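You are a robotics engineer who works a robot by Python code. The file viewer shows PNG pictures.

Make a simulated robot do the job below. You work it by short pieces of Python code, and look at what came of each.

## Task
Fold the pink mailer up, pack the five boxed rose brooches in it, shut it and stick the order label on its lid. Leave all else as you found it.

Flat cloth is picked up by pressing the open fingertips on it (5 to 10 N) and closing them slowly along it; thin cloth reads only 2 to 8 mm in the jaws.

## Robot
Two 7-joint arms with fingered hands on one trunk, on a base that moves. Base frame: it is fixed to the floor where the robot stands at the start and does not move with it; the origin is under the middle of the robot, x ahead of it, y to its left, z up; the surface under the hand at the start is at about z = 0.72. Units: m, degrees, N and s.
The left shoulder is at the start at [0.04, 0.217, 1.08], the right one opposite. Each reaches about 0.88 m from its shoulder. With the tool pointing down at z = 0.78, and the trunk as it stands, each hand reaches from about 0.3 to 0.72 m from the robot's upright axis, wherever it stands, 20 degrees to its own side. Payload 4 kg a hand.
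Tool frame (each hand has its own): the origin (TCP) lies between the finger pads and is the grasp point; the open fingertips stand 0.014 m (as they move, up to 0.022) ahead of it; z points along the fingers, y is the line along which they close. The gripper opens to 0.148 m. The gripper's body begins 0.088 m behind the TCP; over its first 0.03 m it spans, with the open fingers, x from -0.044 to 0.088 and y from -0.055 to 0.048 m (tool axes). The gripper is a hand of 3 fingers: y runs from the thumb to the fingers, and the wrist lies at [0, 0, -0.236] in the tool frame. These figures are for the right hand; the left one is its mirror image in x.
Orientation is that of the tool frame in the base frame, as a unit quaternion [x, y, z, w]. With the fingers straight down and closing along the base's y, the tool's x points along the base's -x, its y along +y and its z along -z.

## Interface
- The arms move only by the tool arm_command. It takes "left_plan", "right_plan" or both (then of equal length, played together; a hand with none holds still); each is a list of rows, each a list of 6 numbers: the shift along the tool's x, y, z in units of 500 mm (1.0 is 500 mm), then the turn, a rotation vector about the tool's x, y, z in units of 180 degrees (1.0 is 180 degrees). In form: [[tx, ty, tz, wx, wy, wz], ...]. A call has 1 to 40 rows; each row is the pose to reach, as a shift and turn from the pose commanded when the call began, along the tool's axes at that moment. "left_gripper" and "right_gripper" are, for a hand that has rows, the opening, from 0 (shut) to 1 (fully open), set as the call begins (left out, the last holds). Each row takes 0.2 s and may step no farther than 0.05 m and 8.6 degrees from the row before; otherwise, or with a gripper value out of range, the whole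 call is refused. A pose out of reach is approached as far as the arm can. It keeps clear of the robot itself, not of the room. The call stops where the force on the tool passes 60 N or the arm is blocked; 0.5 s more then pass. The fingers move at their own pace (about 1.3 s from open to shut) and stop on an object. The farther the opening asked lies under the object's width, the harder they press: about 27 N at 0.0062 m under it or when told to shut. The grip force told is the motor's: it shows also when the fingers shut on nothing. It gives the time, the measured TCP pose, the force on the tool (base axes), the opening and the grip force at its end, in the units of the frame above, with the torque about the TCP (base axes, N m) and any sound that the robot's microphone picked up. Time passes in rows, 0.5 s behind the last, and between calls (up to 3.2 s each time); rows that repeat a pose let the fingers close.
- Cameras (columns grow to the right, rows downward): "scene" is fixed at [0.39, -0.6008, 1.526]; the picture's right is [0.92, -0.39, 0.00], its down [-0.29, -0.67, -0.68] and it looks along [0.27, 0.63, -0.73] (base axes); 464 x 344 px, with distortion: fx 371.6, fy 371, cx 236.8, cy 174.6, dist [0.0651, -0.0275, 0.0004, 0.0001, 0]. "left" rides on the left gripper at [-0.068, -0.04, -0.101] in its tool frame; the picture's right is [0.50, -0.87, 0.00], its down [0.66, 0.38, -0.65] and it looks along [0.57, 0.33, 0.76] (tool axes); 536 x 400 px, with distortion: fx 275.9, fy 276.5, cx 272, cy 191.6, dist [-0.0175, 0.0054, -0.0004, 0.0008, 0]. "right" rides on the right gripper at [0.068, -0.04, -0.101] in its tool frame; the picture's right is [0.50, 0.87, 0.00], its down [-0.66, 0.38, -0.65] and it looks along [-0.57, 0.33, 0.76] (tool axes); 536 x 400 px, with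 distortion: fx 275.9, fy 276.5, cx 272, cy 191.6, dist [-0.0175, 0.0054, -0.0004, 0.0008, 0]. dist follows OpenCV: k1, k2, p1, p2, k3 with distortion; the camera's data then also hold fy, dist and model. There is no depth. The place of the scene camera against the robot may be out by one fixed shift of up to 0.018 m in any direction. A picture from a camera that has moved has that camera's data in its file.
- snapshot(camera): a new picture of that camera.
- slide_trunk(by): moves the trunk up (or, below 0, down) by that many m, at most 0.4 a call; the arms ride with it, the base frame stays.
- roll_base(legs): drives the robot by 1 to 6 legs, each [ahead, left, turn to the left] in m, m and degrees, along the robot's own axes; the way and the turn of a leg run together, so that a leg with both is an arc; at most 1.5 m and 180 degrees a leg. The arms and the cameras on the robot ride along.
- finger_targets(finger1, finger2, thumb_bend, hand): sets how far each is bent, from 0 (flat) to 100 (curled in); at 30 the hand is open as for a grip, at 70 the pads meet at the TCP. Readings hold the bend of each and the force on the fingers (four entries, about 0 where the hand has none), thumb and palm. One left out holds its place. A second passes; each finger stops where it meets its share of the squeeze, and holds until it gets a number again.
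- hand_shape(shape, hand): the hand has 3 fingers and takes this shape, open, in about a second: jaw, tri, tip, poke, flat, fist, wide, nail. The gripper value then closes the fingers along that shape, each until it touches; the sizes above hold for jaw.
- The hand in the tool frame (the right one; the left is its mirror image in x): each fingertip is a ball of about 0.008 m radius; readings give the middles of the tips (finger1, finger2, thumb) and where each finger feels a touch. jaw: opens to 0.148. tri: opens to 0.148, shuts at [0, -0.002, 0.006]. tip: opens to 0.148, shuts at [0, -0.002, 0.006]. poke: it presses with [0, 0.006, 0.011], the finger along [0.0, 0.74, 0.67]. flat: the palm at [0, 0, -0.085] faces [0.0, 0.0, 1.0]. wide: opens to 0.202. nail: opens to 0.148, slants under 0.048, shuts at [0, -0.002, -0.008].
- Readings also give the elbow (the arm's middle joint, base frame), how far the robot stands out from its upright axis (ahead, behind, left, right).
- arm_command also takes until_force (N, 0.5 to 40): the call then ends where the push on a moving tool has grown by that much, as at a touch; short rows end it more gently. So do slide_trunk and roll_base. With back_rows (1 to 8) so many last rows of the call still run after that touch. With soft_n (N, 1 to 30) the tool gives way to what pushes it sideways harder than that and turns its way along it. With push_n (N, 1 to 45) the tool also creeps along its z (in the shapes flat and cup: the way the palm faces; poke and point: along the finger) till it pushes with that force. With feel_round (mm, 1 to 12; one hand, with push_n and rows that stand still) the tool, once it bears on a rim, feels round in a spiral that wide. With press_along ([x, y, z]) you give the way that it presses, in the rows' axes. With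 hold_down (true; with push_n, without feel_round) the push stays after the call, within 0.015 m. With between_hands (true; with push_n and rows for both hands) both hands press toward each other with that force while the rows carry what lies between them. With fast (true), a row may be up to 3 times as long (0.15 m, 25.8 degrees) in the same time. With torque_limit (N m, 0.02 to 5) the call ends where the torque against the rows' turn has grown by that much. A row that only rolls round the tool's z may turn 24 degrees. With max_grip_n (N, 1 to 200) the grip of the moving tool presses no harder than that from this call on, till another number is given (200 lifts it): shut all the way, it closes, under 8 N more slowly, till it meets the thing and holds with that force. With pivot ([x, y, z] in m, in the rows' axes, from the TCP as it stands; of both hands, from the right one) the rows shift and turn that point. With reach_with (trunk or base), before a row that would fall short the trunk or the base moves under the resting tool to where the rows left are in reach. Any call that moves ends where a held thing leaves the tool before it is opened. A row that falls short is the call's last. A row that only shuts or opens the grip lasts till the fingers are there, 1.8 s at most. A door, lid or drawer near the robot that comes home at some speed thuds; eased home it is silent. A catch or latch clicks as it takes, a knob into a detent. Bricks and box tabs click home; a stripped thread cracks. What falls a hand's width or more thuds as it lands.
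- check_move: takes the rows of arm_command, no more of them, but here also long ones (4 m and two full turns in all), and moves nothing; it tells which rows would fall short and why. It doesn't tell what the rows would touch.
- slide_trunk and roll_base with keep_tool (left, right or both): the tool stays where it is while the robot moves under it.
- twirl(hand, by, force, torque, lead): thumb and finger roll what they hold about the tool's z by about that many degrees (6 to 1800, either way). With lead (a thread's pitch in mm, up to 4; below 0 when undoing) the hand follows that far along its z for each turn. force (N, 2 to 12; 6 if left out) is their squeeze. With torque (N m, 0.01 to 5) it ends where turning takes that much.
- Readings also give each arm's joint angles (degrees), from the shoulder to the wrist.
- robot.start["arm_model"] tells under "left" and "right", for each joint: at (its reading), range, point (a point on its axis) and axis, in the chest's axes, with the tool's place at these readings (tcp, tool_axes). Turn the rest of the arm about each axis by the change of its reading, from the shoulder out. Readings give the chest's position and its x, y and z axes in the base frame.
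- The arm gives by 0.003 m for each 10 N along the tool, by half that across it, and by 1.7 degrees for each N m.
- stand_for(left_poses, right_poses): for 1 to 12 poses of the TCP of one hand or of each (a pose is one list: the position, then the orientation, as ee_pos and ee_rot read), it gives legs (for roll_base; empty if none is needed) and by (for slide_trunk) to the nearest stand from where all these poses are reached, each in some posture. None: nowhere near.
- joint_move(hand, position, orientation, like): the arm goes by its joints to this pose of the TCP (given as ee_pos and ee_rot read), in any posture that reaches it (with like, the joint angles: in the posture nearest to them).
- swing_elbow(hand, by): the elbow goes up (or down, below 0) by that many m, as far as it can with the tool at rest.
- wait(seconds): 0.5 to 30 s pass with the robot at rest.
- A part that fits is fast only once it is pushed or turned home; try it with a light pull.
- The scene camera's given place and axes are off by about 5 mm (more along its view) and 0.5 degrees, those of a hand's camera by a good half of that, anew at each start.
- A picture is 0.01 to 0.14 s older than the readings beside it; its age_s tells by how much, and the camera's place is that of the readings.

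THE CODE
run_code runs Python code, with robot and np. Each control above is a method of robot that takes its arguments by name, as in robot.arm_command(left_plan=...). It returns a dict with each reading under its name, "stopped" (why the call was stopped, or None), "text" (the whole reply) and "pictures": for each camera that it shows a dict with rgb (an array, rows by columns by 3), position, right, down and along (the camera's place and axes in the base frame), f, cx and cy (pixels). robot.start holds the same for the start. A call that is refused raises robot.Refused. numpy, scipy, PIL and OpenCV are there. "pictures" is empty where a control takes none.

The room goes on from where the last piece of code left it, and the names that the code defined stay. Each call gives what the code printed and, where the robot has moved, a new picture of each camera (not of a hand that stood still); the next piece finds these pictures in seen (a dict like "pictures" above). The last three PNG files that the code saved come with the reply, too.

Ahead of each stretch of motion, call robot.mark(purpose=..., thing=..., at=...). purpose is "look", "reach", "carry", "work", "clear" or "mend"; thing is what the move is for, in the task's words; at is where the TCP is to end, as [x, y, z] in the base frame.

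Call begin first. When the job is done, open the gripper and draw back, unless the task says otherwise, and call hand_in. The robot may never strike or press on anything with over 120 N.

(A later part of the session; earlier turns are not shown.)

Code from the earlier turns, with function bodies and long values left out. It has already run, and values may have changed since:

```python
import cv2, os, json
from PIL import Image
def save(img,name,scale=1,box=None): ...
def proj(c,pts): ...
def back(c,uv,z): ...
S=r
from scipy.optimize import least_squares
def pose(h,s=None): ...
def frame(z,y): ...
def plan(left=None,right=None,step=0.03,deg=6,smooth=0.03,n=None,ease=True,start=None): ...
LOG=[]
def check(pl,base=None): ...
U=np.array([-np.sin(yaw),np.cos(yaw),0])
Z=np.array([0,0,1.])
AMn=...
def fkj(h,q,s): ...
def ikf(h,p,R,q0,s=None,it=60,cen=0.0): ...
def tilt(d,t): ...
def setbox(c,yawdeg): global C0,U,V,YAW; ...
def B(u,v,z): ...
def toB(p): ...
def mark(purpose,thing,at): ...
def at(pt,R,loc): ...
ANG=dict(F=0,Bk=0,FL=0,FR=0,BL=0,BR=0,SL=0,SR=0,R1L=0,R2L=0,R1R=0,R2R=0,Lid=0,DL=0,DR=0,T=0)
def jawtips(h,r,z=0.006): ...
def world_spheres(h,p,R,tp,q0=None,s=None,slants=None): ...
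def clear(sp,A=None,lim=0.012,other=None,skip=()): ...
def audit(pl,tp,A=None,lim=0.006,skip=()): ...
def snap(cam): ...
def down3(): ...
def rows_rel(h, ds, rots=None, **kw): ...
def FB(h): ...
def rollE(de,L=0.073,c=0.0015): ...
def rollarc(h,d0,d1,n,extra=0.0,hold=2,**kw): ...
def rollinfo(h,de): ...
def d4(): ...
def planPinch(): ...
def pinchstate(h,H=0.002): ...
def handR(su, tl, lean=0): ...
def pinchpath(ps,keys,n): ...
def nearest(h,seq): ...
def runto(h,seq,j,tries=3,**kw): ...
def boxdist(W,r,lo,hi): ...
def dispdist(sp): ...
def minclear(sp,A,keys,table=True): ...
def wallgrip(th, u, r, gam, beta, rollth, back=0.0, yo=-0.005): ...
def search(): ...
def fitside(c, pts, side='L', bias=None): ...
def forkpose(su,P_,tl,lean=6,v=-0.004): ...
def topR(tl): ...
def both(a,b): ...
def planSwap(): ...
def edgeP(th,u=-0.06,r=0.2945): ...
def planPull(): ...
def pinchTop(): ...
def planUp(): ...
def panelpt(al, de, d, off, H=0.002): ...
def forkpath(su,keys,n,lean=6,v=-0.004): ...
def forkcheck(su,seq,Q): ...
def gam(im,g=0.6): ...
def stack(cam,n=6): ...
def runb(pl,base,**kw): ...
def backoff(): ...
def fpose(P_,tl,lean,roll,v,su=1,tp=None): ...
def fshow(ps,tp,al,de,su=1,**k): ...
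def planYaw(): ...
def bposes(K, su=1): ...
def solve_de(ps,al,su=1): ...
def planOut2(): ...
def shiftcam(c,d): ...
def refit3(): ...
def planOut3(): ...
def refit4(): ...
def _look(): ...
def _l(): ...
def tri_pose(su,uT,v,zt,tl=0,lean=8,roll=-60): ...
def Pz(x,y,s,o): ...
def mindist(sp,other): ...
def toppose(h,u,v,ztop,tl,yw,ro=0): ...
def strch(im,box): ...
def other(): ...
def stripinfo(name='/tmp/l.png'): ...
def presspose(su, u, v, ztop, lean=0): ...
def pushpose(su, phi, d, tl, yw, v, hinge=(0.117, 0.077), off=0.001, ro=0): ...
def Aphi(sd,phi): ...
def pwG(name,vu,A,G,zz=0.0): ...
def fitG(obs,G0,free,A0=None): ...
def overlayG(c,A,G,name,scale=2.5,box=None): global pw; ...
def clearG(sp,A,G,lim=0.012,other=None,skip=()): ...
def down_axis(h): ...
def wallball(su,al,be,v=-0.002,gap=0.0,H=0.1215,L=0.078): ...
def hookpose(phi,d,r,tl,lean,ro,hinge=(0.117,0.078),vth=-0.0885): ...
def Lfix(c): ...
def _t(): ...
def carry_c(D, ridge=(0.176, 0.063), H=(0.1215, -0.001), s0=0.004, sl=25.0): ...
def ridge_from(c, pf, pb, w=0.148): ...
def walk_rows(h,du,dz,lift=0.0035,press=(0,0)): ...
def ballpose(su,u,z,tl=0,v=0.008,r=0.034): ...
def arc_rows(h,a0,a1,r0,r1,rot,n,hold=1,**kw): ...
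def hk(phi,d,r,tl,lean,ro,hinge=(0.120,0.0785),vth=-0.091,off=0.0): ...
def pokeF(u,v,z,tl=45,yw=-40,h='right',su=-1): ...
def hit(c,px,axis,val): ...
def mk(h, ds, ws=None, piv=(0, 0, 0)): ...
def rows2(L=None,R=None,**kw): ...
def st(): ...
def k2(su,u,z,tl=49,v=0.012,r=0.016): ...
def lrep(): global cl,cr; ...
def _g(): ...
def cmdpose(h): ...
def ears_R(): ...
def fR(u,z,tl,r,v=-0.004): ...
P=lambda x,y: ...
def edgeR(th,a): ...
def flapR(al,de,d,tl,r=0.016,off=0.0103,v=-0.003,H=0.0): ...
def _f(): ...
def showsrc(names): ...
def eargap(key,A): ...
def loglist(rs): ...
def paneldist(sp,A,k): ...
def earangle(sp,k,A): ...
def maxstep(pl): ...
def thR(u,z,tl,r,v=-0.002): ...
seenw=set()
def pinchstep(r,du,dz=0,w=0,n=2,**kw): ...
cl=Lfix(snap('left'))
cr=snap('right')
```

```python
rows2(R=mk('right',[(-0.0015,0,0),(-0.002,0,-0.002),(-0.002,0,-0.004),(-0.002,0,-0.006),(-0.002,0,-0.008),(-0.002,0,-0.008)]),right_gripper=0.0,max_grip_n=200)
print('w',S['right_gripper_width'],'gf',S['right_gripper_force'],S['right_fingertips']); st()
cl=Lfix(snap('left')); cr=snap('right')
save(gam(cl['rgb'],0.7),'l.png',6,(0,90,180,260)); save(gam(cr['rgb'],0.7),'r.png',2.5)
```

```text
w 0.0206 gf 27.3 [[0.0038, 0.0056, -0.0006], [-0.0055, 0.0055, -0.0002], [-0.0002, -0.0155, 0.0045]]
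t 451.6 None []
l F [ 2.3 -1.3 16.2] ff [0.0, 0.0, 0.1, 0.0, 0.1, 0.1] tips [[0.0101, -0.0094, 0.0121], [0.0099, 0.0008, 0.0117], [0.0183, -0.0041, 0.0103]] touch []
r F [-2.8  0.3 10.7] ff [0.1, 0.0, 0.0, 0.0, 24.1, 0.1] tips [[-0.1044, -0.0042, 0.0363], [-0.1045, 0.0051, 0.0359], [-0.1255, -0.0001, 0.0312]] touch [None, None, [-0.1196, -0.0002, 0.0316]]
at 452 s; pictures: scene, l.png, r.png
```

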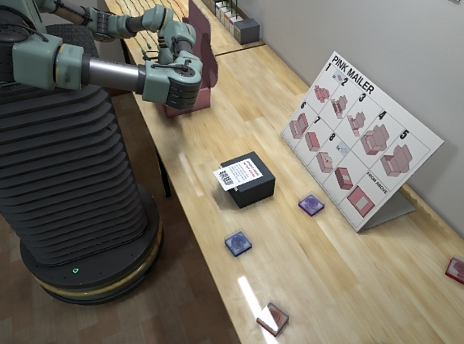

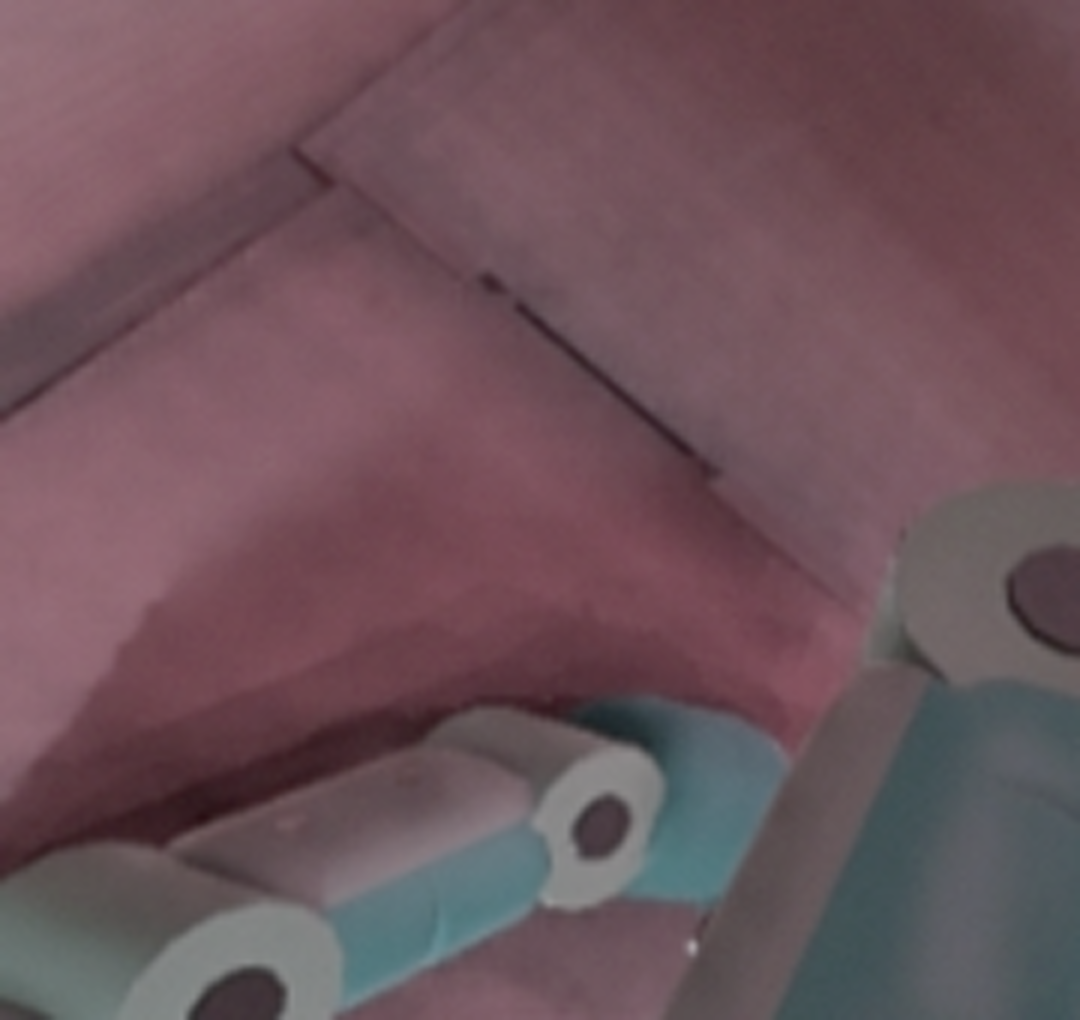

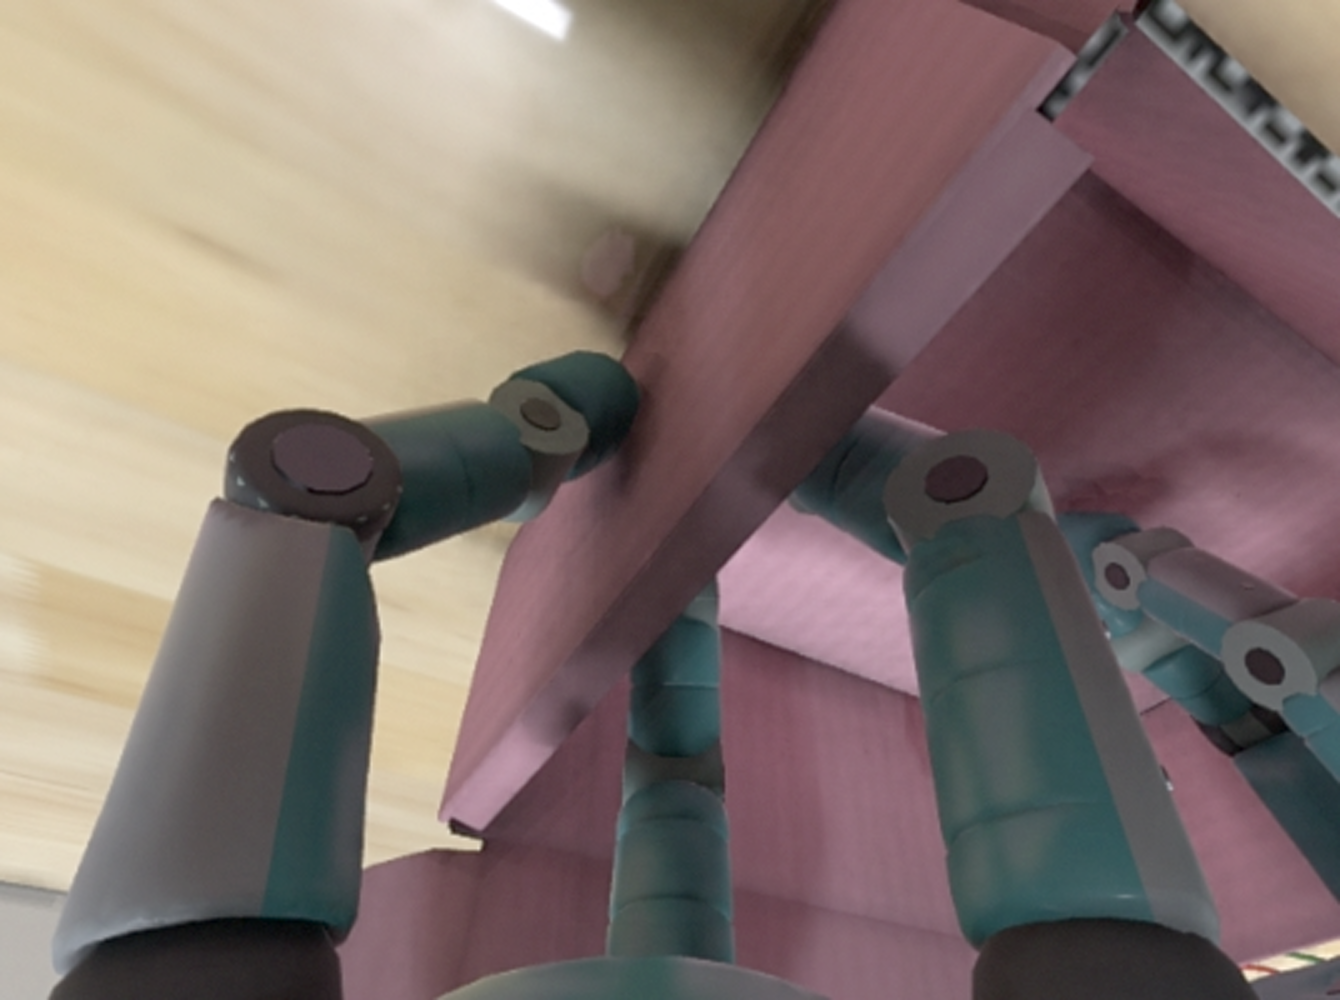

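```python
rows2(R=mk('right',[(-0.002,0,-0.001),(-0.0035,0,-0.003),(-0.0035,0,-0.005),(-0.0035,0,-0.007),(-0.0035,0,-0.009),(-0.0035,0,-0.009)],[(0,-1,0),(0,-2,0),(0,-3,0),(0,-4,0),(0,-5,0),(0,-5,0)]))
print('w',S['right_gripper_width'],'gf',S['right_gripper_force'],S['right_fingertips'],S['right_moment']); st()
cl=Lfix(snap('left')); cr=snap('right')
save(gam(cl['rgb'],0.7),'l.png',6,(0,90,180,260)); save(gam(cr['rgb'],0.7),'r.png',2.5)
```

```text
w 0.0213 gf 27.2 [[0.004, 0.006, 0.0], [-0.0056, 0.006, -0.0007], [-0.0003, -0.0136, 0.0026]] [-0.02, -0.01, 0.04]
t 453.0 None ['heard: click, click']
l F [ 0.4  0.6 14.8] ff [0.1, 0.1, 0.0, 0.0, 0.1, 0.0] tips [[0.0102, -0.0095, 0.0121], [0.01, 0.0007, 0.0117], [0.0184, -0.0042, 0.0103]] touch []
r F [ 1.3 -0.3 26. ] ff [0.0, 0.1, 0.1, 0.1, 27.4, 0.1] tips [[-0.1039, -0.0066, 0.0323], [-0.1038, 0.003, 0.033], [-0.1236, -0.0021, 0.0311]] touch [None, None, [-0.1187, -0.0017, 0.03]]
at 453 s; pictures: scene, right, l.png, r.png
```

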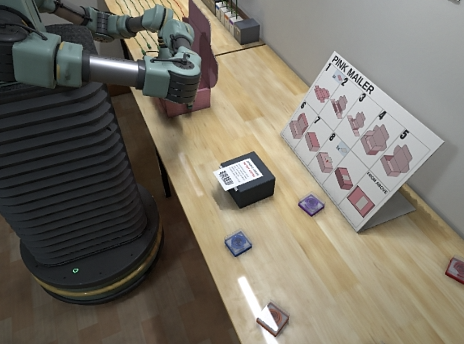

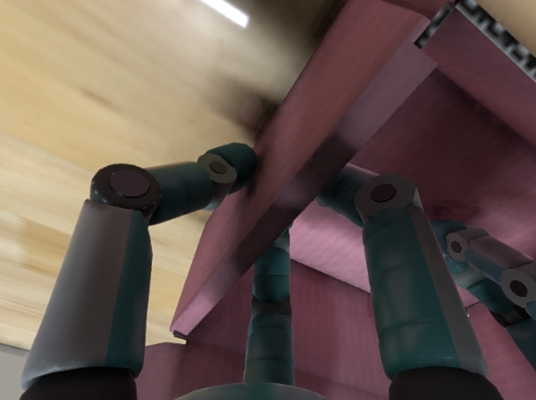

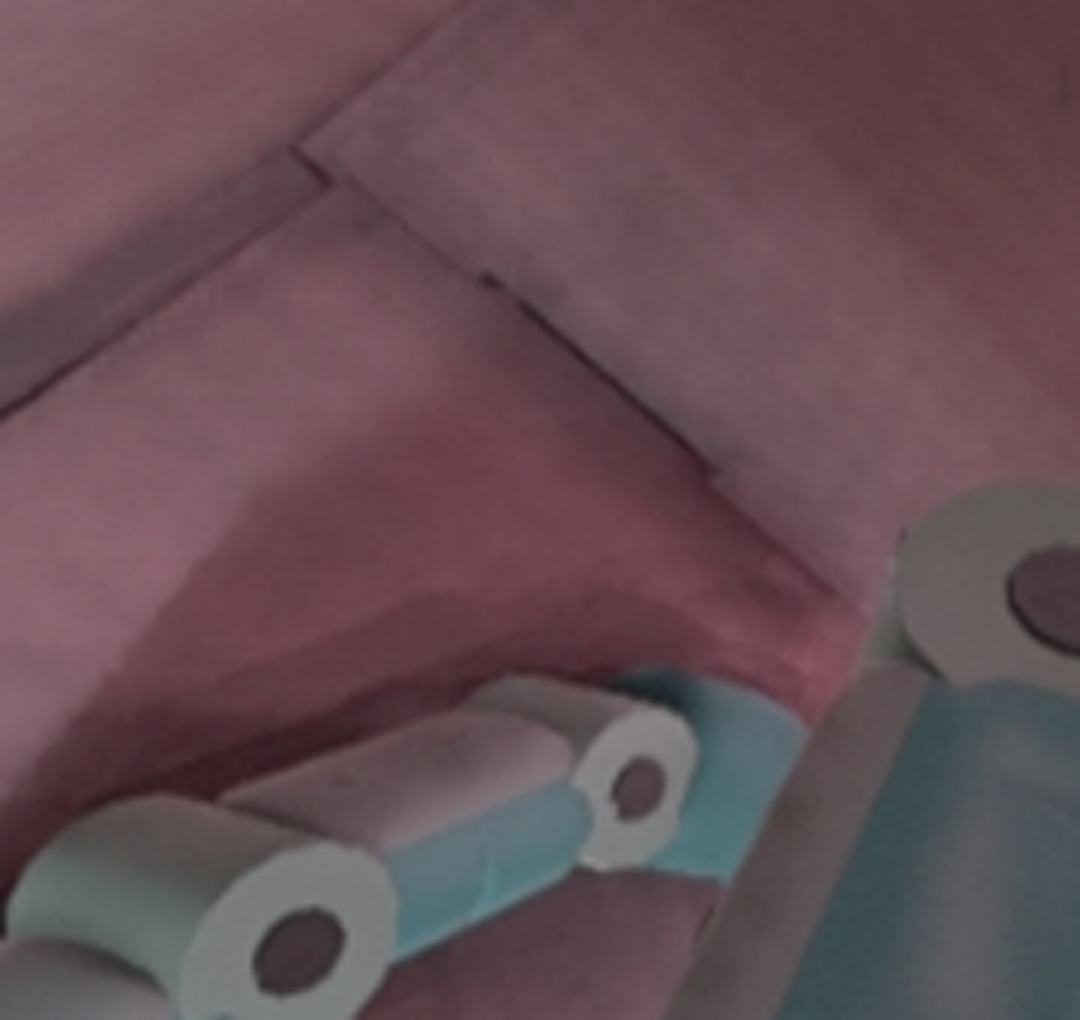

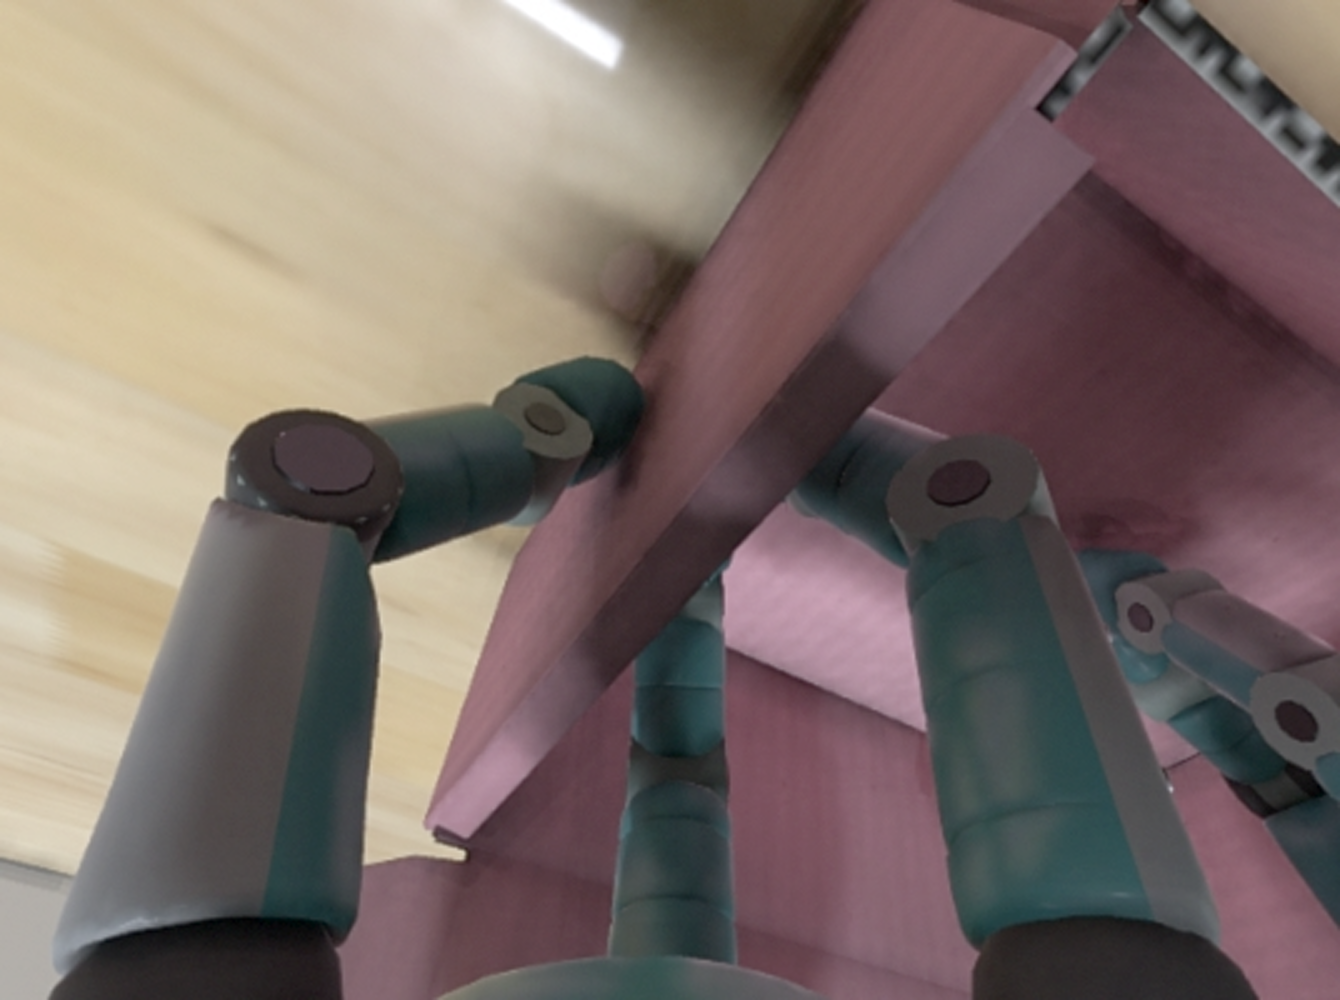

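```python
ANG.update(SR=90,R1R=90,R2R=90,FR=90,BR=90)
cs=snap('scene')
# average several frames against the grain
def avg(cam,n=6):
    cc=[snap(cam) for _ in range(n)]; c=dict(cc[0]); c['rgb']=np.mean([x['rgb'].astype(float) for x in cc],0).round().astype(np.uint8); return c
cs=avg('scene')
BX={'blue':(238,244),'orange':(273,319),'purple':(311,205),'red':(444,270)}
tiles=[]
for k,(x,y) in BX.items():
    t=cs['rgb'][y-22:y+22,x-22:x+22]; t=np.pad(t,((0,44-t.shape[0]),(0,44-t.shape[1]),(0,0))); tiles.append(cv2.resize(t,None,fx=14,fy=14,interpolation=cv2.INTER_CUBIC))
Image.fromarray(np.vstack([np.hstack(tiles[:2]),np.hstack(tiles[2:])])).save('b.png')
print(S['stands out'],S['trunk travel left (down, up)'],S['robot x, y, heading'],S['chest position'])
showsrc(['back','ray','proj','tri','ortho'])
```

```text
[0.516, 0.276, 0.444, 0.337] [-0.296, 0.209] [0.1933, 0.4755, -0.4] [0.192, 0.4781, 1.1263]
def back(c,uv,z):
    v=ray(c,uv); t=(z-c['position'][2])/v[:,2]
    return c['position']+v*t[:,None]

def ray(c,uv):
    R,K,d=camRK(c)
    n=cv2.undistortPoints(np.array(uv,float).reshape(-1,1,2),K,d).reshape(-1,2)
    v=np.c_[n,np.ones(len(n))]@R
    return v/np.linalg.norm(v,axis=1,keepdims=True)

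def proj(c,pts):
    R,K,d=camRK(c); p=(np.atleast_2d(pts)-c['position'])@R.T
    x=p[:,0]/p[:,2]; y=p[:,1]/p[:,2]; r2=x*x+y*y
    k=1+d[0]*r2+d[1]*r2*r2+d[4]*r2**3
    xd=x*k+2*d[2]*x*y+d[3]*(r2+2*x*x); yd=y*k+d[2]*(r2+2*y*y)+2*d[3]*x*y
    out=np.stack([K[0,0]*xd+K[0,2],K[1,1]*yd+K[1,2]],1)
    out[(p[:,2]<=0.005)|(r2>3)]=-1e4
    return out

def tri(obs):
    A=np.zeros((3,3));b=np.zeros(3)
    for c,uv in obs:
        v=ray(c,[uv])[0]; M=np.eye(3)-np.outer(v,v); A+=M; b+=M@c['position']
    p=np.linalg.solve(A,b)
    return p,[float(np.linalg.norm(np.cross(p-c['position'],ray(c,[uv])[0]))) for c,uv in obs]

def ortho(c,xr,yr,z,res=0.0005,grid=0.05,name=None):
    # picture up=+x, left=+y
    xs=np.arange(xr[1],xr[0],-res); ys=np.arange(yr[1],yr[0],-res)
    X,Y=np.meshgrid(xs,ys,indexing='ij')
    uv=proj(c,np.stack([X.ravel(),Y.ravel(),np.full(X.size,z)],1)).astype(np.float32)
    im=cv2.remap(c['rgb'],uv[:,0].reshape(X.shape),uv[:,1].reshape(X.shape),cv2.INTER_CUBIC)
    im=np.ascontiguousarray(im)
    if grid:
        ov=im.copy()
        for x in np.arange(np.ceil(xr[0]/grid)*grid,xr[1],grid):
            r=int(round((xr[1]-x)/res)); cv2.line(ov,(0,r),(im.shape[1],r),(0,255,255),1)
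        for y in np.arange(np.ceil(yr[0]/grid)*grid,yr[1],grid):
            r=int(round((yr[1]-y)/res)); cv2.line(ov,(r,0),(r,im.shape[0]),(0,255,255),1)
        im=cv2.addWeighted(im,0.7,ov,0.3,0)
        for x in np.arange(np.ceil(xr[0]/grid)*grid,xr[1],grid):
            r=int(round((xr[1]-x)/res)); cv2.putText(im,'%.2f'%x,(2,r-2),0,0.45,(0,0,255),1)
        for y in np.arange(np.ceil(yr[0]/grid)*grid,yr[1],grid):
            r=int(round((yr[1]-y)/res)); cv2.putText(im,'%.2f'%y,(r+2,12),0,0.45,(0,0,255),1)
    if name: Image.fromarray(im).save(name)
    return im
at 453 s; pictures: b.png
```

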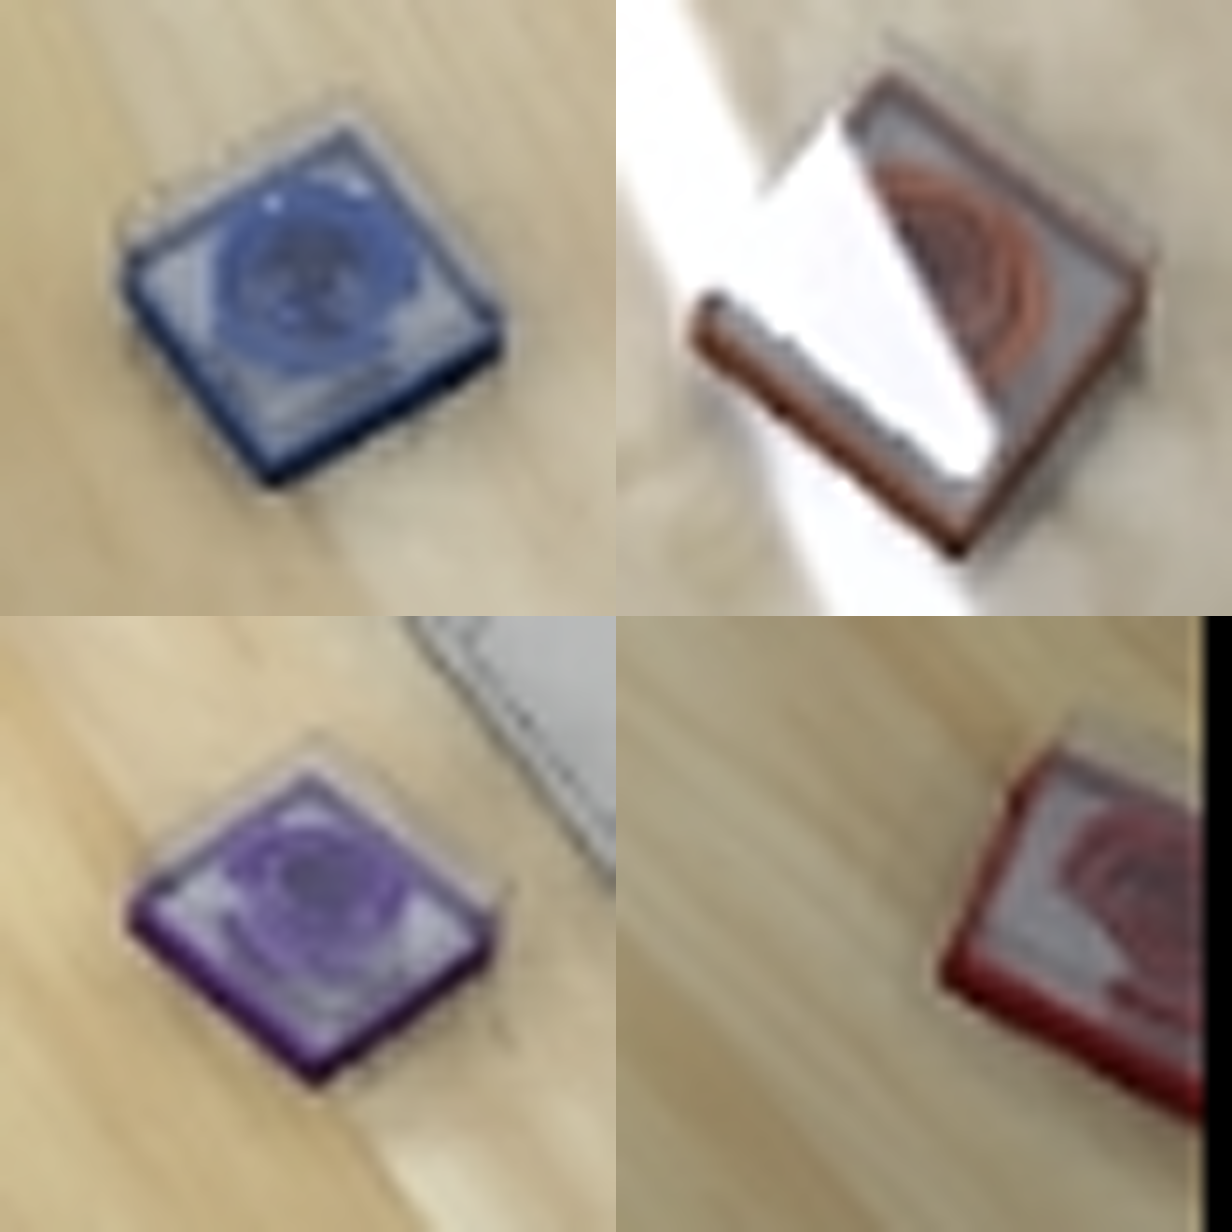

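```python
ZTB=0.7202
def cub(x,y,yaw,a,h):
    c,s=np.cos(np.radians(yaw)),np.sin(np.radians(yaw)); q=np.array([[-1,1],[-1,-1],[1,-1],[1,1]])*a/2
    b=np.c_[x+q[:,0]*c-q[:,1]*s,y+q[:,0]*s+q[:,1]*c,np.full(4,ZTB)]; return np.r_[b,b+[0,0,h]]
def T14(k,x,y):
    off={'blue':(0,0),'orange':(616,0),'purple':(0,616),'red':(616,616)}[k]; return Pz(x-off[0],y-off[1],14,(BX[k][0]-22,BX[k][1]-22))
OB={'blue':[(0,124,295),(1,272,492),(2,503,352),(7,345,92),(6,503,283)],'orange':[(0,692,345),(1,958,562),(2,1145,310),(7,888,32),(6,1158,245)],'purple':[(0,128,925),(1,316,1088),(2,492,958),(7,313,735),(6,500,885)]}
BR={}
for k,ob in OB.items():
    c0=back(cs,[BX[k]],0.73)[0]
    f=lambda x:np.concatenate([proj(cs,cub(*x)[i])[0]-T14(k,a,b) for i,a,b in ob])
    o=least_squares(f,[c0[0],c0[1],15,0.05,0.02]); BR[k]=o.x; print(k,o.x.round(4),o.fun.round(1))
print(back(cs,[T14('red',940,985),T14('red',1203,1128),T14('red',1035,790)],ZTB).round(4),back(cs,[T14('red',1072,712)],ZTB+0.02).round(4))
```

```text
blue [ 0.5981 -0.127  12.1695  0.0488  0.0233] [-0.1 -0.1  0.2 -0.1 -0.2  0.2  0.   0.   0.1  0. ]
orange [ 0.5947 -0.3279 27.7708  0.0499  0.0239] [-0.1  0.1 -0.2  0.2 -0.1 -0.3  0.3  0.3  0.1 -0.2]
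purple [ 0.8306 -0.0882 17.3891  0.0494  0.0215] [-0.1  0.2 -0.1 -0.2 -0.4 -0.2  0.1  0.   0.5  0.1]
[[ 1.0183 -0.3815  0.7202]
 [ 1.0389 -0.4169  0.7202]
 [ 1.0605 -0.3589  0.7202]] [[ 1.0609 -0.3554  0.7402]]
at 453 s; pictures: none, as the robot has not moved
```

```python
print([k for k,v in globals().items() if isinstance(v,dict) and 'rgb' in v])
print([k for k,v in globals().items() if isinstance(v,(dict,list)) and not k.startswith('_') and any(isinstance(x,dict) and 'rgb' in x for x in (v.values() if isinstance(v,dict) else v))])
st0=robot.start; print(st0['stands out'],st0['right_ee_pos'],st0['left_ee_pos'])
print(sorted({tuple(r['stands out']) for r in LOG},key=lambda x:x[0])[:3], min(r['stands out'][2] for r in LOG),min(r['stands out'][3] for r in LOG))
save(st0['pictures']['right']['rgb'],'r.png',2.2); save(gam(cs['rgb'],0.6),'s.png',3)
```

```text
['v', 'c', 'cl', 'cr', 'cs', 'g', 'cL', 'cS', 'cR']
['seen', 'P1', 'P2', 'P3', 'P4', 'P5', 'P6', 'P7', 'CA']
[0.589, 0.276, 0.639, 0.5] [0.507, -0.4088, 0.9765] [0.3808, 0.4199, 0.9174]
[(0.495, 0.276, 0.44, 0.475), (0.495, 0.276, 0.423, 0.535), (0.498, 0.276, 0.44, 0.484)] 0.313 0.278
at 453 s; pictures: r.png, s.png
```

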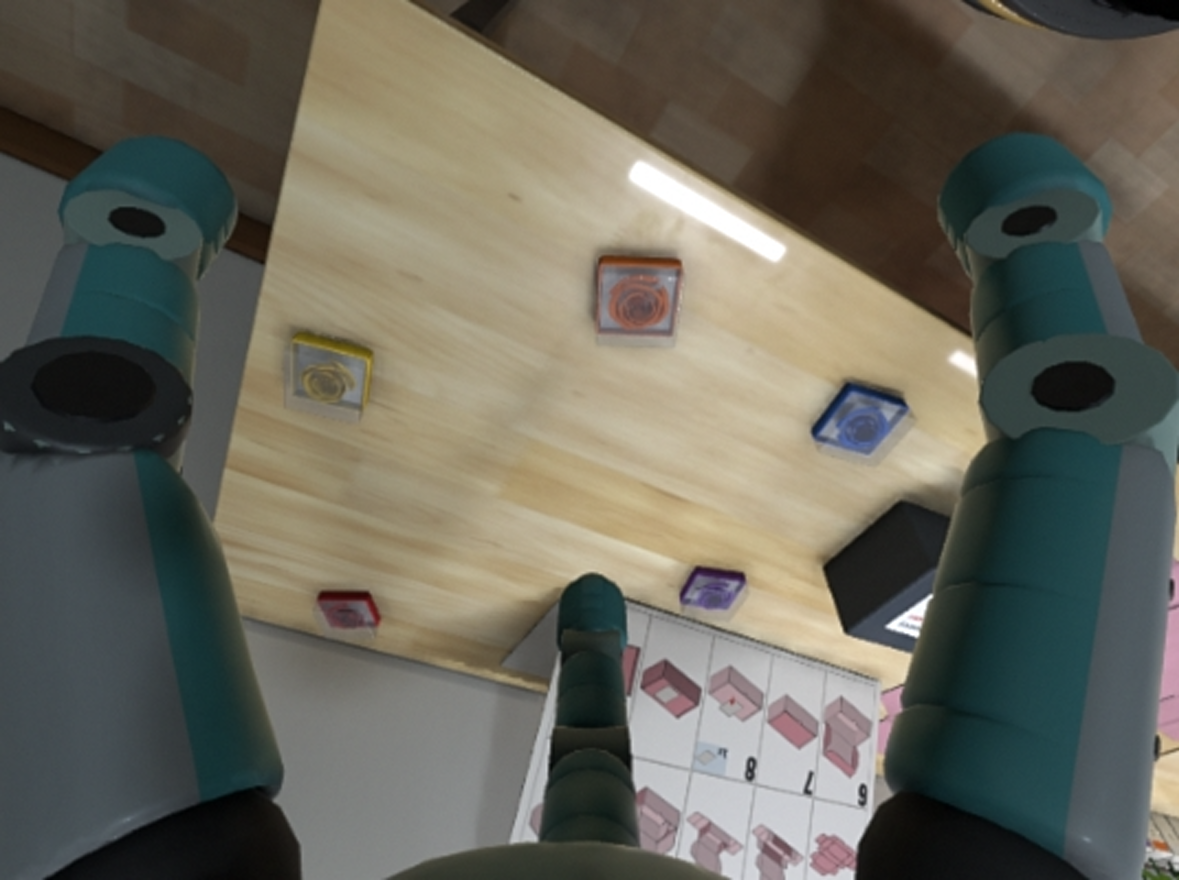

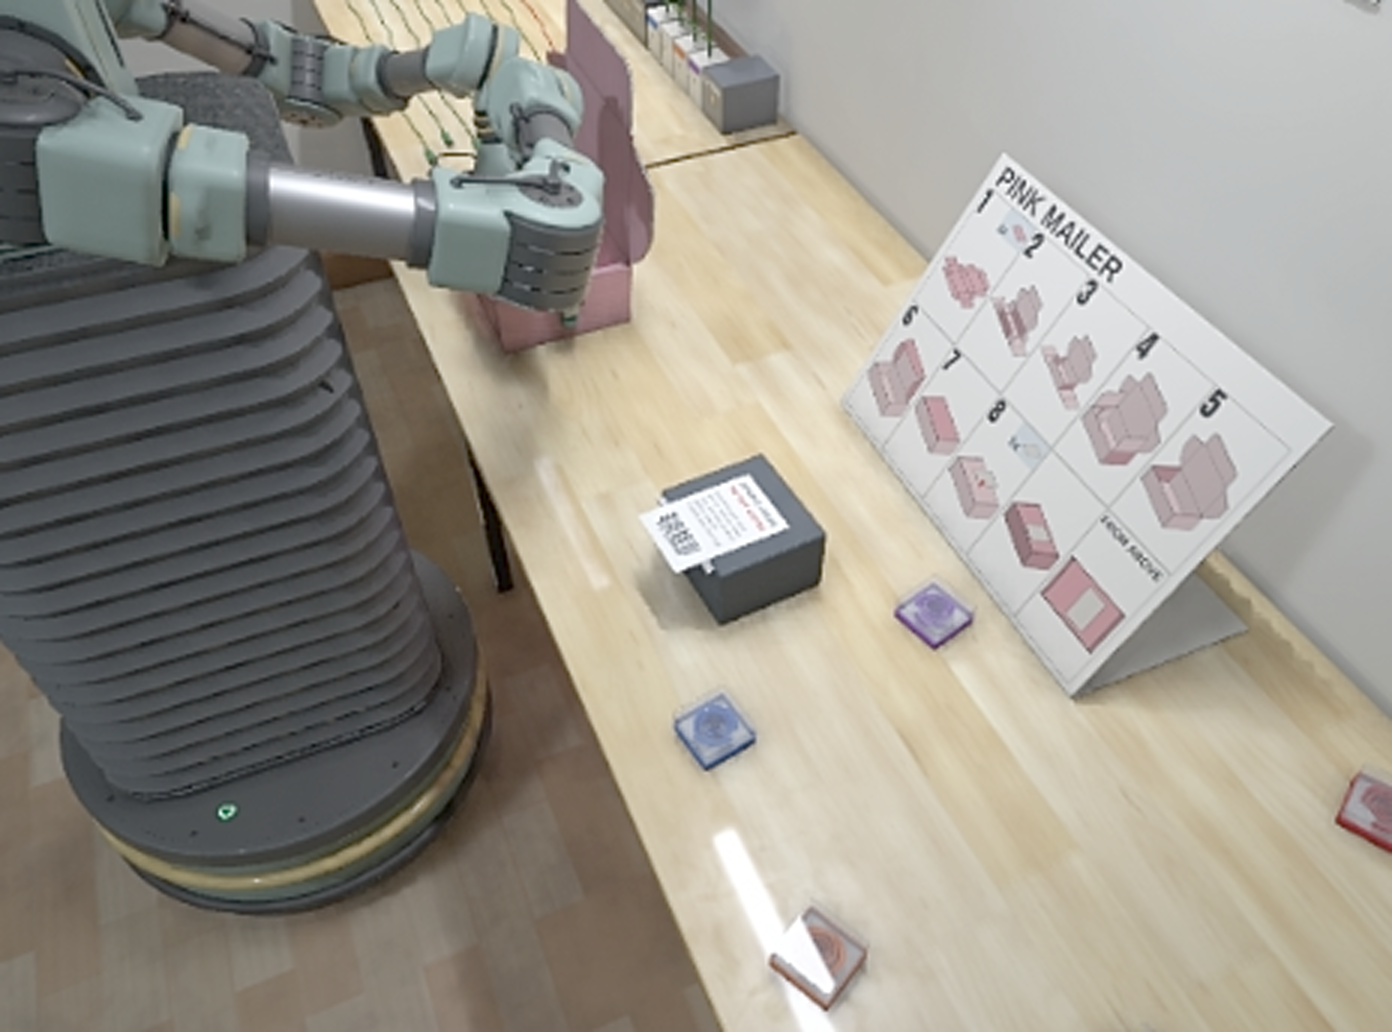

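```python
c0r=st0['pictures']['right']
def P22(x,y): return Pz(x,y,2.2,(0,0))
def fitcub(obs,x0,a=0.0495,h=0.023):
    # obs: (camera, pixel, top?) -> matched to the nearest corner of that level
    x=np.array(x0,float)
    for it in range(3):
        idx=[(4 if t else 0)+np.linalg.norm(proj(c,cub(*x,a,h)[4:] if t else cub(*x,a,h)[:4])-px,axis=1).argmin() for c,px,t in obs]
        o=least_squares(lambda x:np.concatenate([proj(c,cub(*x,a,h)[i])[0]-px for (c,px,t),i in zip(obs,idx)]),x); x=o.x
    return x,o.fun.round(1)
def drawcub(c,xs,name,scale=2.5,box=None,g=1.0):
    im=gam(c['rgb'],g); x0,y0=0,0
    if box: x0,y0,x1,y1=box; im=im[y0:y1,x0:x1]
    im=np.ascontiguousarray(cv2.resize(im,None,fx=scale,fy=scale,interpolation=cv2.INTER_CUBIC))
    for x in xs:
        uv=(proj(c,cub(x[0],x[1],x[2],0.0495,0.023))-[x0,y0]+0.5)*scale-0.5
        if uv.min()<-4000: continue
        for i,j in ((0,1),(1,2),(2,3),(3,0),(4,5),(5,6),(6,7),(7,4),(0,4),(1,5),(2,6),(3,7)):
            cv2.line(im,tuple((uv[i]*16).astype(int).tolist()),tuple((uv[j]*16).astype(int).tolist()),(0,255,0),1,cv2.LINE_AA,4)
    Image.fromarray(im).save(name)
print(back(c0r,[P22(293,335),P22(373,352)],ZTB).round(3))
OB2={'yellow':([(293,335,0),(373,352,0),(283,405,1),(361,422,1)],(0.76,-0.49,25)),'orange':([(598,256,0),(682,259,0),(596,345,1),(674,347,1)],(0.595,-0.328,28)),'blue':([(848,381,0),(903,394,0),(811,432,0),(875,466,1),(915,420,1)],(0.598,-0.127,12)),'red':([(320,592,0),(368,591,0),(372,638,1)],(1.052,-0.39,30)),'purple':([(694,567,0),(745,572,0),(680,610,1),(729,620,1)],(0.83,-0.088,17))}
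B2={}
for k,(ob,x0) in OB2.items():
    B2[k],res=fitcub([(c0r,P22(a,b),t) for a,b,t in ob],x0); print(k,B2[k].round(4),res)
drawcub(c0r,B2.values(),'r.png',4,(110,100,430,300))
print('leg',back(c0r,[P22(452,17),P22(490,32)],0.0).round(3),'edge',back(c0r,[P22(410,0),P22(968,330),P22(322,0),P22(215,520),P22(245,615),P22(548,690)],ZTB).round(3))
```

```text
[[ 0.743 -0.519  0.72 ]
 [ 0.729 -0.466  0.72 ]]
yellow [ 0.7587 -0.4873 12.8851] [ 1.9 -0.7 -1.5 -0.6  1.5  0.9 -1.9  0.2]
orange [ 0.5959 -0.3285 27.8092] [ 1.3  0.5 -1.5  0.5  0.8 -0.8 -0.5 -0.6]
blue [ 0.5988 -0.1253 12.2066] [-0.6  0.6  0.1  1.9  0.3 -0.9  0.1 -0.8  0.1 -0.9]
red [ 1.0594 -0.395  29.0108] [-0.  -0.3 -0.1  0.5  0.2 -0.2]
purple [ 0.8345 -0.0888 16.3141] [ 0.7 -0.9 -1.  -0.   0.8  1.3 -0.5 -0.4]
leg [[ 0.661 -0.574  0.   ]
 [ 0.651 -0.517  0.   ]] edge [[ 0.515 -0.511  0.72 ]
 [ 0.504 -0.115  0.72 ]
 [ 0.537 -0.549  0.72 ]
 [ 0.983 -0.539  0.72 ]
 [ 1.137 -0.489  0.72 ]
 [ 1.125 -0.126  0.72 ]]
at 453 s; pictures: r.png
```

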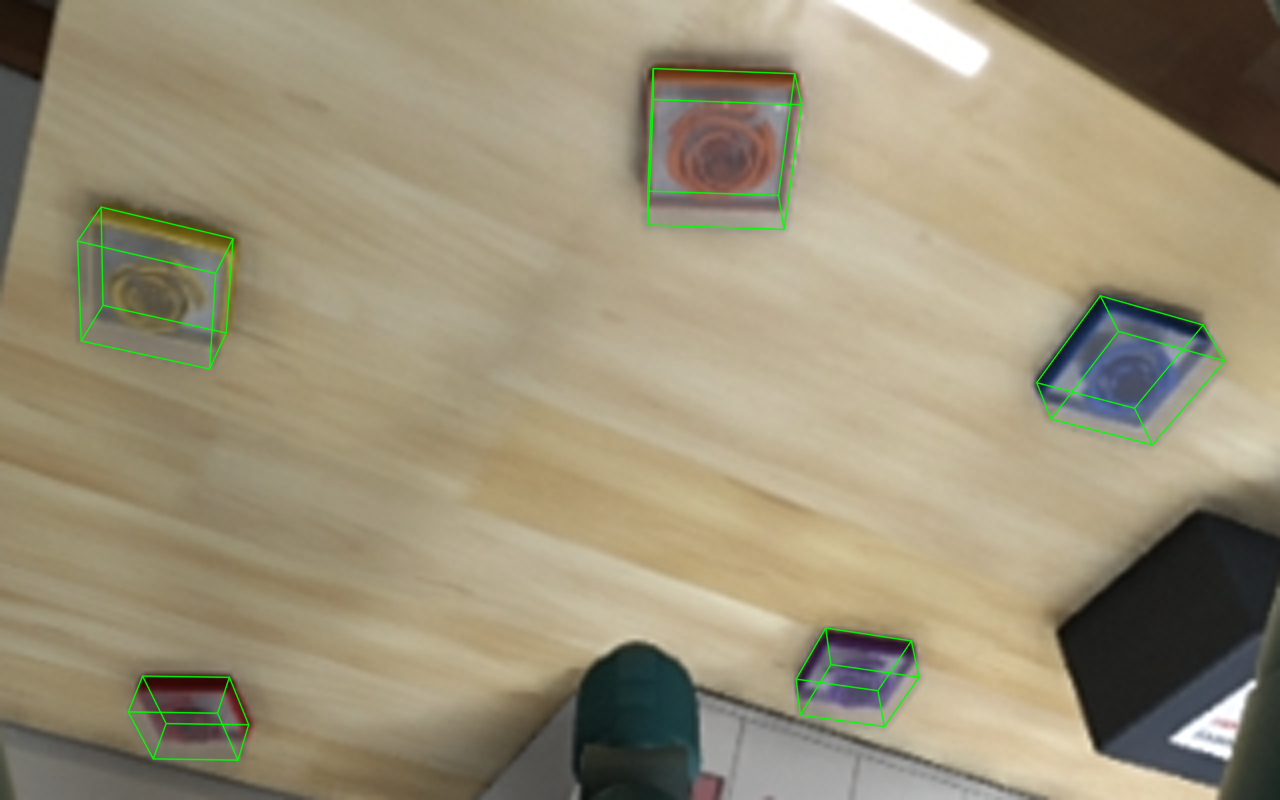

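```python
def hyp(x,y,h,dz=0):
    c,s=np.cos(np.radians(h)),np.sin(np.radians(h))
    return {'chest position':[x,y+0.002,1.1263+dz],'chest axes':[[c,s,0],[-s,c,0],[0,0,1]]}
def Rg(psi,bk=0,lf=0):
    a=np.radians(psi); f=np.array([np.cos(a),np.sin(a),0]); l=np.array([-np.sin(a),np.cos(a),0])
    return frame(-(Z-np.tan(np.radians(bk))*f+np.tan(np.radians(lf))*l),f)
GL=np.array([0,0.002,0.006])
def gpose(x,y,psi,bk,lf,zc=0.0155): return at(np.array([x,y,ZTB+zc]),Rg(psi,bk,lf),GL)
def ppose(u,v,psi,bk,lf,zc=0.017): return at(B(u,v,zc),Rg(psi+YAW,bk,lf),GL)
LAY={'red':(-0.055,0.044,0,6,9),'purple':(0.055,0.044,0,6,-9),'orange':(0.055,-0.008,0,-2,-9),'yellow':(-0.055,-0.008,0,-2,9),'blue':(0,-0.034,180,-1,0)}
for k,v in LAY.items():
    out=[]
    for dz in (0,0.02,0.04,0.07):
        p,R=ppose(*v); out.append(clear(world_spheres('right',p+dz*Z,R,jawtips('right',0.041)),None,0.006,skip=('base','table','FL','FR','BL','BR')))
    print(k,out)
print(AMn['right']['rg'].tolist())
BRP={'red':(1.054,-0.392,29.5),'purple':(0.832,-0.0885,17),'orange':(0.5953,-0.3282,27.8),'yellow':(0.758,-0.487,13),'blue':(0.5985,-0.126,12.2)}
GR={'red':(0,5,5),'purple':(0,4,-5),'orange':(0,0,-6),'yellow':(0,0,6),'blue':(90,0,0)}
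def gp_(k): x,y,w=BRP[k]; return gpose(x,y,w+GR[k][0],*GR[k][1:])
q0=np.array(S['right_joint angles'])
def reachinfo(p,R,s,q0):
    q,e=ikf('right',p,R,q0,s,it=120,cen=0.05); pts=fkj('right',q,s)[2]
    return 'e=%.4f d=%.3f q=%s elbow %s'%(e,np.linalg.norm(pts[5]-pts[1]),q.round(0).tolist(),pts[3].round(2))
s=hyp(0.215,-0.22,60,-0.04); print('red',reachinfo(*gp_('red'),s,q0))
for stand in ((0.205,0.15,50,-0.04),):
    s=hyp(*stand); print(stand)
    for k in LAY:
        if k!='red': print(' pick',k,reachinfo(*gp_(k),s,q0))
        print(' place',k,reachinfo(*ppose(*LAY[k]),s,q0))
```

```text
red ['f2-prox:R2R=4 f2-prox:R1R=5 f1-prox:Bk=5 f2-mid:R2R=5', '', '', '']
purple ['f1-prox:R2L=4 f1-prox:R1L=5 f2-prox:Bk=5 f1-mid:R2L=5', '', '', '']
orange ['th-prox:F=2 f1-prox:R2L=3 f1-prox:R1L=3 th-mid:F=4 f1-mid:R2L=4 f1-mid:R1L=5', '', '', '']
yellow ['th-prox:F=2 f2-prox:R2R=3 f2-prox:R1R=3 th-mid:F=4 f2-mid:R2R=4 f2-mid:R1R=5', '', '', '']
blue ['', '', '', '']
[[-66.0, 170.0], [-23.0, 147.0], [-147.0, 147.0], [2.0, 144.0], [-164.0, 164.0], [-164.0, 164.0], [-172.0, 172.0]]
red e=0.0000 d=0.619 q=[51.0, 85.0, -75.0, 44.0, 123.0, -77.0, 10.0] elbow [ 0.76 -0.43  1.06]
(0.205, 0.15, 50, -0.04)
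 place red e=0.0000 d=0.579 q=[82.0, 16.0, -97.0, 64.0, 116.0, -107.0, 132.0] elbow [0.68 0.26 1.03]
 pick purple e=0.0000 d=0.466 q=[54.0, 107.0, -90.0, 100.0, 115.0, -57.0, 37.0] elbow [ 0.63 -0.24  1.13]
 place purple e=0.0000 d=0.609 q=[75.0, 8.0, -79.0, 50.0, 95.0, -94.0, 119.0] elbow [0.64 0.3  1.  ]
 pick orange e=0.0000 d=0.457 q=[-18.0, 109.0, -114.0, 102.0, 55.0, 52.0, 23.0] elbow [ 0.68 -0.18  1.18]
 place orange e=0.0000 d=0.600 q=[75.0, 9.0, -81.0, 55.0, 103.0, -93.0, 122.0] elbow [0.64 0.29 1.  ]
 pick yellow e=0.0000 d=0.625 q=[112.0, 124.0, -103.0, 40.0, 103.0, -95.0, -15.0] elbow [ 0.53 -0.29  1.01]
 place yellow e=0.0000 d=0.570 q=[82.0, 16.0, -98.0, 68.0, 124.0, -105.0, 135.0] elbow [0.68 0.27 1.04]
 pick blue e=0.0000 d=0.286 q=[34.0, 123.0, -105.0, 141.0, 56.0, -35.0, -5.0] elbow [ 0.57 -0.25  1.23]
 place blue e=0.0000 d=0.570 q=[74.0, 12.0, -81.0, 67.0, 108.0, -109.0, -41.0] elbow [0.66 0.28 0.99]
at 453 s; pictures: none, as the robot has not moved
```

```python
GR['blue']=(90,6,0); LAY['blue']=(0,-0.034,180,6,0)
LAY['orange']=(0.055,-0.007,0,-3,-9); LAY['yellow']=(-0.055,-0.007,0,-3,9)
rO=0.05; gO=(2*rO-0.016)/0.148
base={h:cmdpose(h) for h in ('left','right')}
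pR,RR=pose('right'); pL,RL=pose('left')
r1=[(pR+0.002*Z,RR),(pR+0.004*Z,RR)]
r2_=plan(right=[(pR+0.10*Z,tilt(U,0)),(np.array([0.60,0.28,0.89]),Rg(62)),(np.array([0.473,-0.004,0.90]),Rg(0))],start={'right':r1[-1]},step=0.033,deg=6.2)['right']
l2=plan(left=[(pL-RL.apply([0,0,0.115]),RL),(np.array([0.575,0.626,0.90]),tilt(-U,0))],start={'left':(pL,RL)},step=0.022,deg=5)['left']
PP=both([base['left']]*6+l2,r1+r2_)
print(len(PP['right']),len(l2),maxstep(PP)); check(PP); audit(PP,{'right':jawtips('right',rO)},None,0.008,skip=('base','table','FL','FR','BL','BR'))
print(toB(np.array([p for p,R in PP['right'][:9]])).round(3))
```

```text
20 10 {'left': (np.float64(0.0266), np.float64(5.22)), 'right': (np.float64(0.0433), np.float64(8.29))}
every row is in reach
left fingertips at the last pose, as now bent (base frame): [[0.571, 0.62, 0.888], [0.581, 0.62, 0.888], [0.576, 0.628, 0.89]]
right fingertips at the last pose, as now bent (base frame): [[0.475, -0.001, 0.895], [0.475, -0.011, 0.896], [0.455, -0.005, 0.893]]
audit 20 rows:
  0 l: cam:F=5 | r: 
  1 l: cam:F=5 | r: 
  2 l: cam:F=5 | r: 
  3 l: cam:F=5 | r: 
  4 l: cam:F=5 | r: 
  5 l: cam:F=5 | r: 
[[-0.11  -0.003  0.035]
 [-0.11  -0.003  0.037]
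 [-0.11  -0.003  0.058]
 [-0.11  -0.003  0.081]
 [-0.11  -0.003  0.107]
 [-0.122 -0.006  0.132]
 [-0.152 -0.015  0.142]
 [-0.186 -0.026  0.149]
 [-0.224 -0.037  0.157]]
at 453 s; pictures: scene
```

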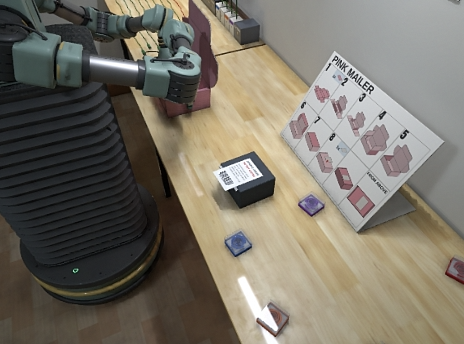

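```python
mark('clear','mailer',PP['right'][-1][0])
runb({'right':r1},{'right':base['right']},right_gripper=gO); st()
ok=max(S['right_finger forces'])<1 and S['right_gripper_width']>0.06
print(ok,S['right_gripper_width'])
if ok:
    pR,RR=pose('right')
    r2_=plan(right=[(B(-0.11,-0.003,0.132),tilt(U,0)),(np.array([0.60,0.28,0.89]),Rg(62)),(np.array([0.473,-0.004,0.90]),Rg(0))],step=0.033,deg=6.0)['right']
    PP=both([base['left']]*3+l2,r2_); print(maxstep(PP))
    runb(PP,{'left':base['left']}); st()
```

```text
t 454.0 stopped: None {}
  right pos [0.6479, 0.4415, 0.7549] F [-1.0, 0.0, -1.1] M [0.03, 0.01, 0.03] w 0.0558 gf 0.1 ff [0.0, 0.1, 0.0, 0.0, 0.1, 0.0] q [72.6, 15.1, -90.9, 95.5, 108.1, -111.1, 25.8]
   | right joints allow a turn about the tool's z of: [150.0, -220.0]
t 454.0 None []
l F [ 2.6 -2.8 16.8] ff [0.0, 0.0, 0.0, 0.0, 0.0, 0.1] tips [[0.0101, -0.0093, 0.0121], [0.0099, 0.0009, 0.0117], [0.0183, -0.004, 0.0103]] touch []
r F [ 0.  -1.  -1.1] ff [0.0, 0.1, 0.0, 0.0, 0.1, 0.0] tips [[-0.0963, -0.0312, 0.0274], [-0.0969, 0.0243, 0.0265], [-0.1485, -0.0034, 0.0309]] touch []
False 0.0558
at 454 s; pictures: scene, right
```

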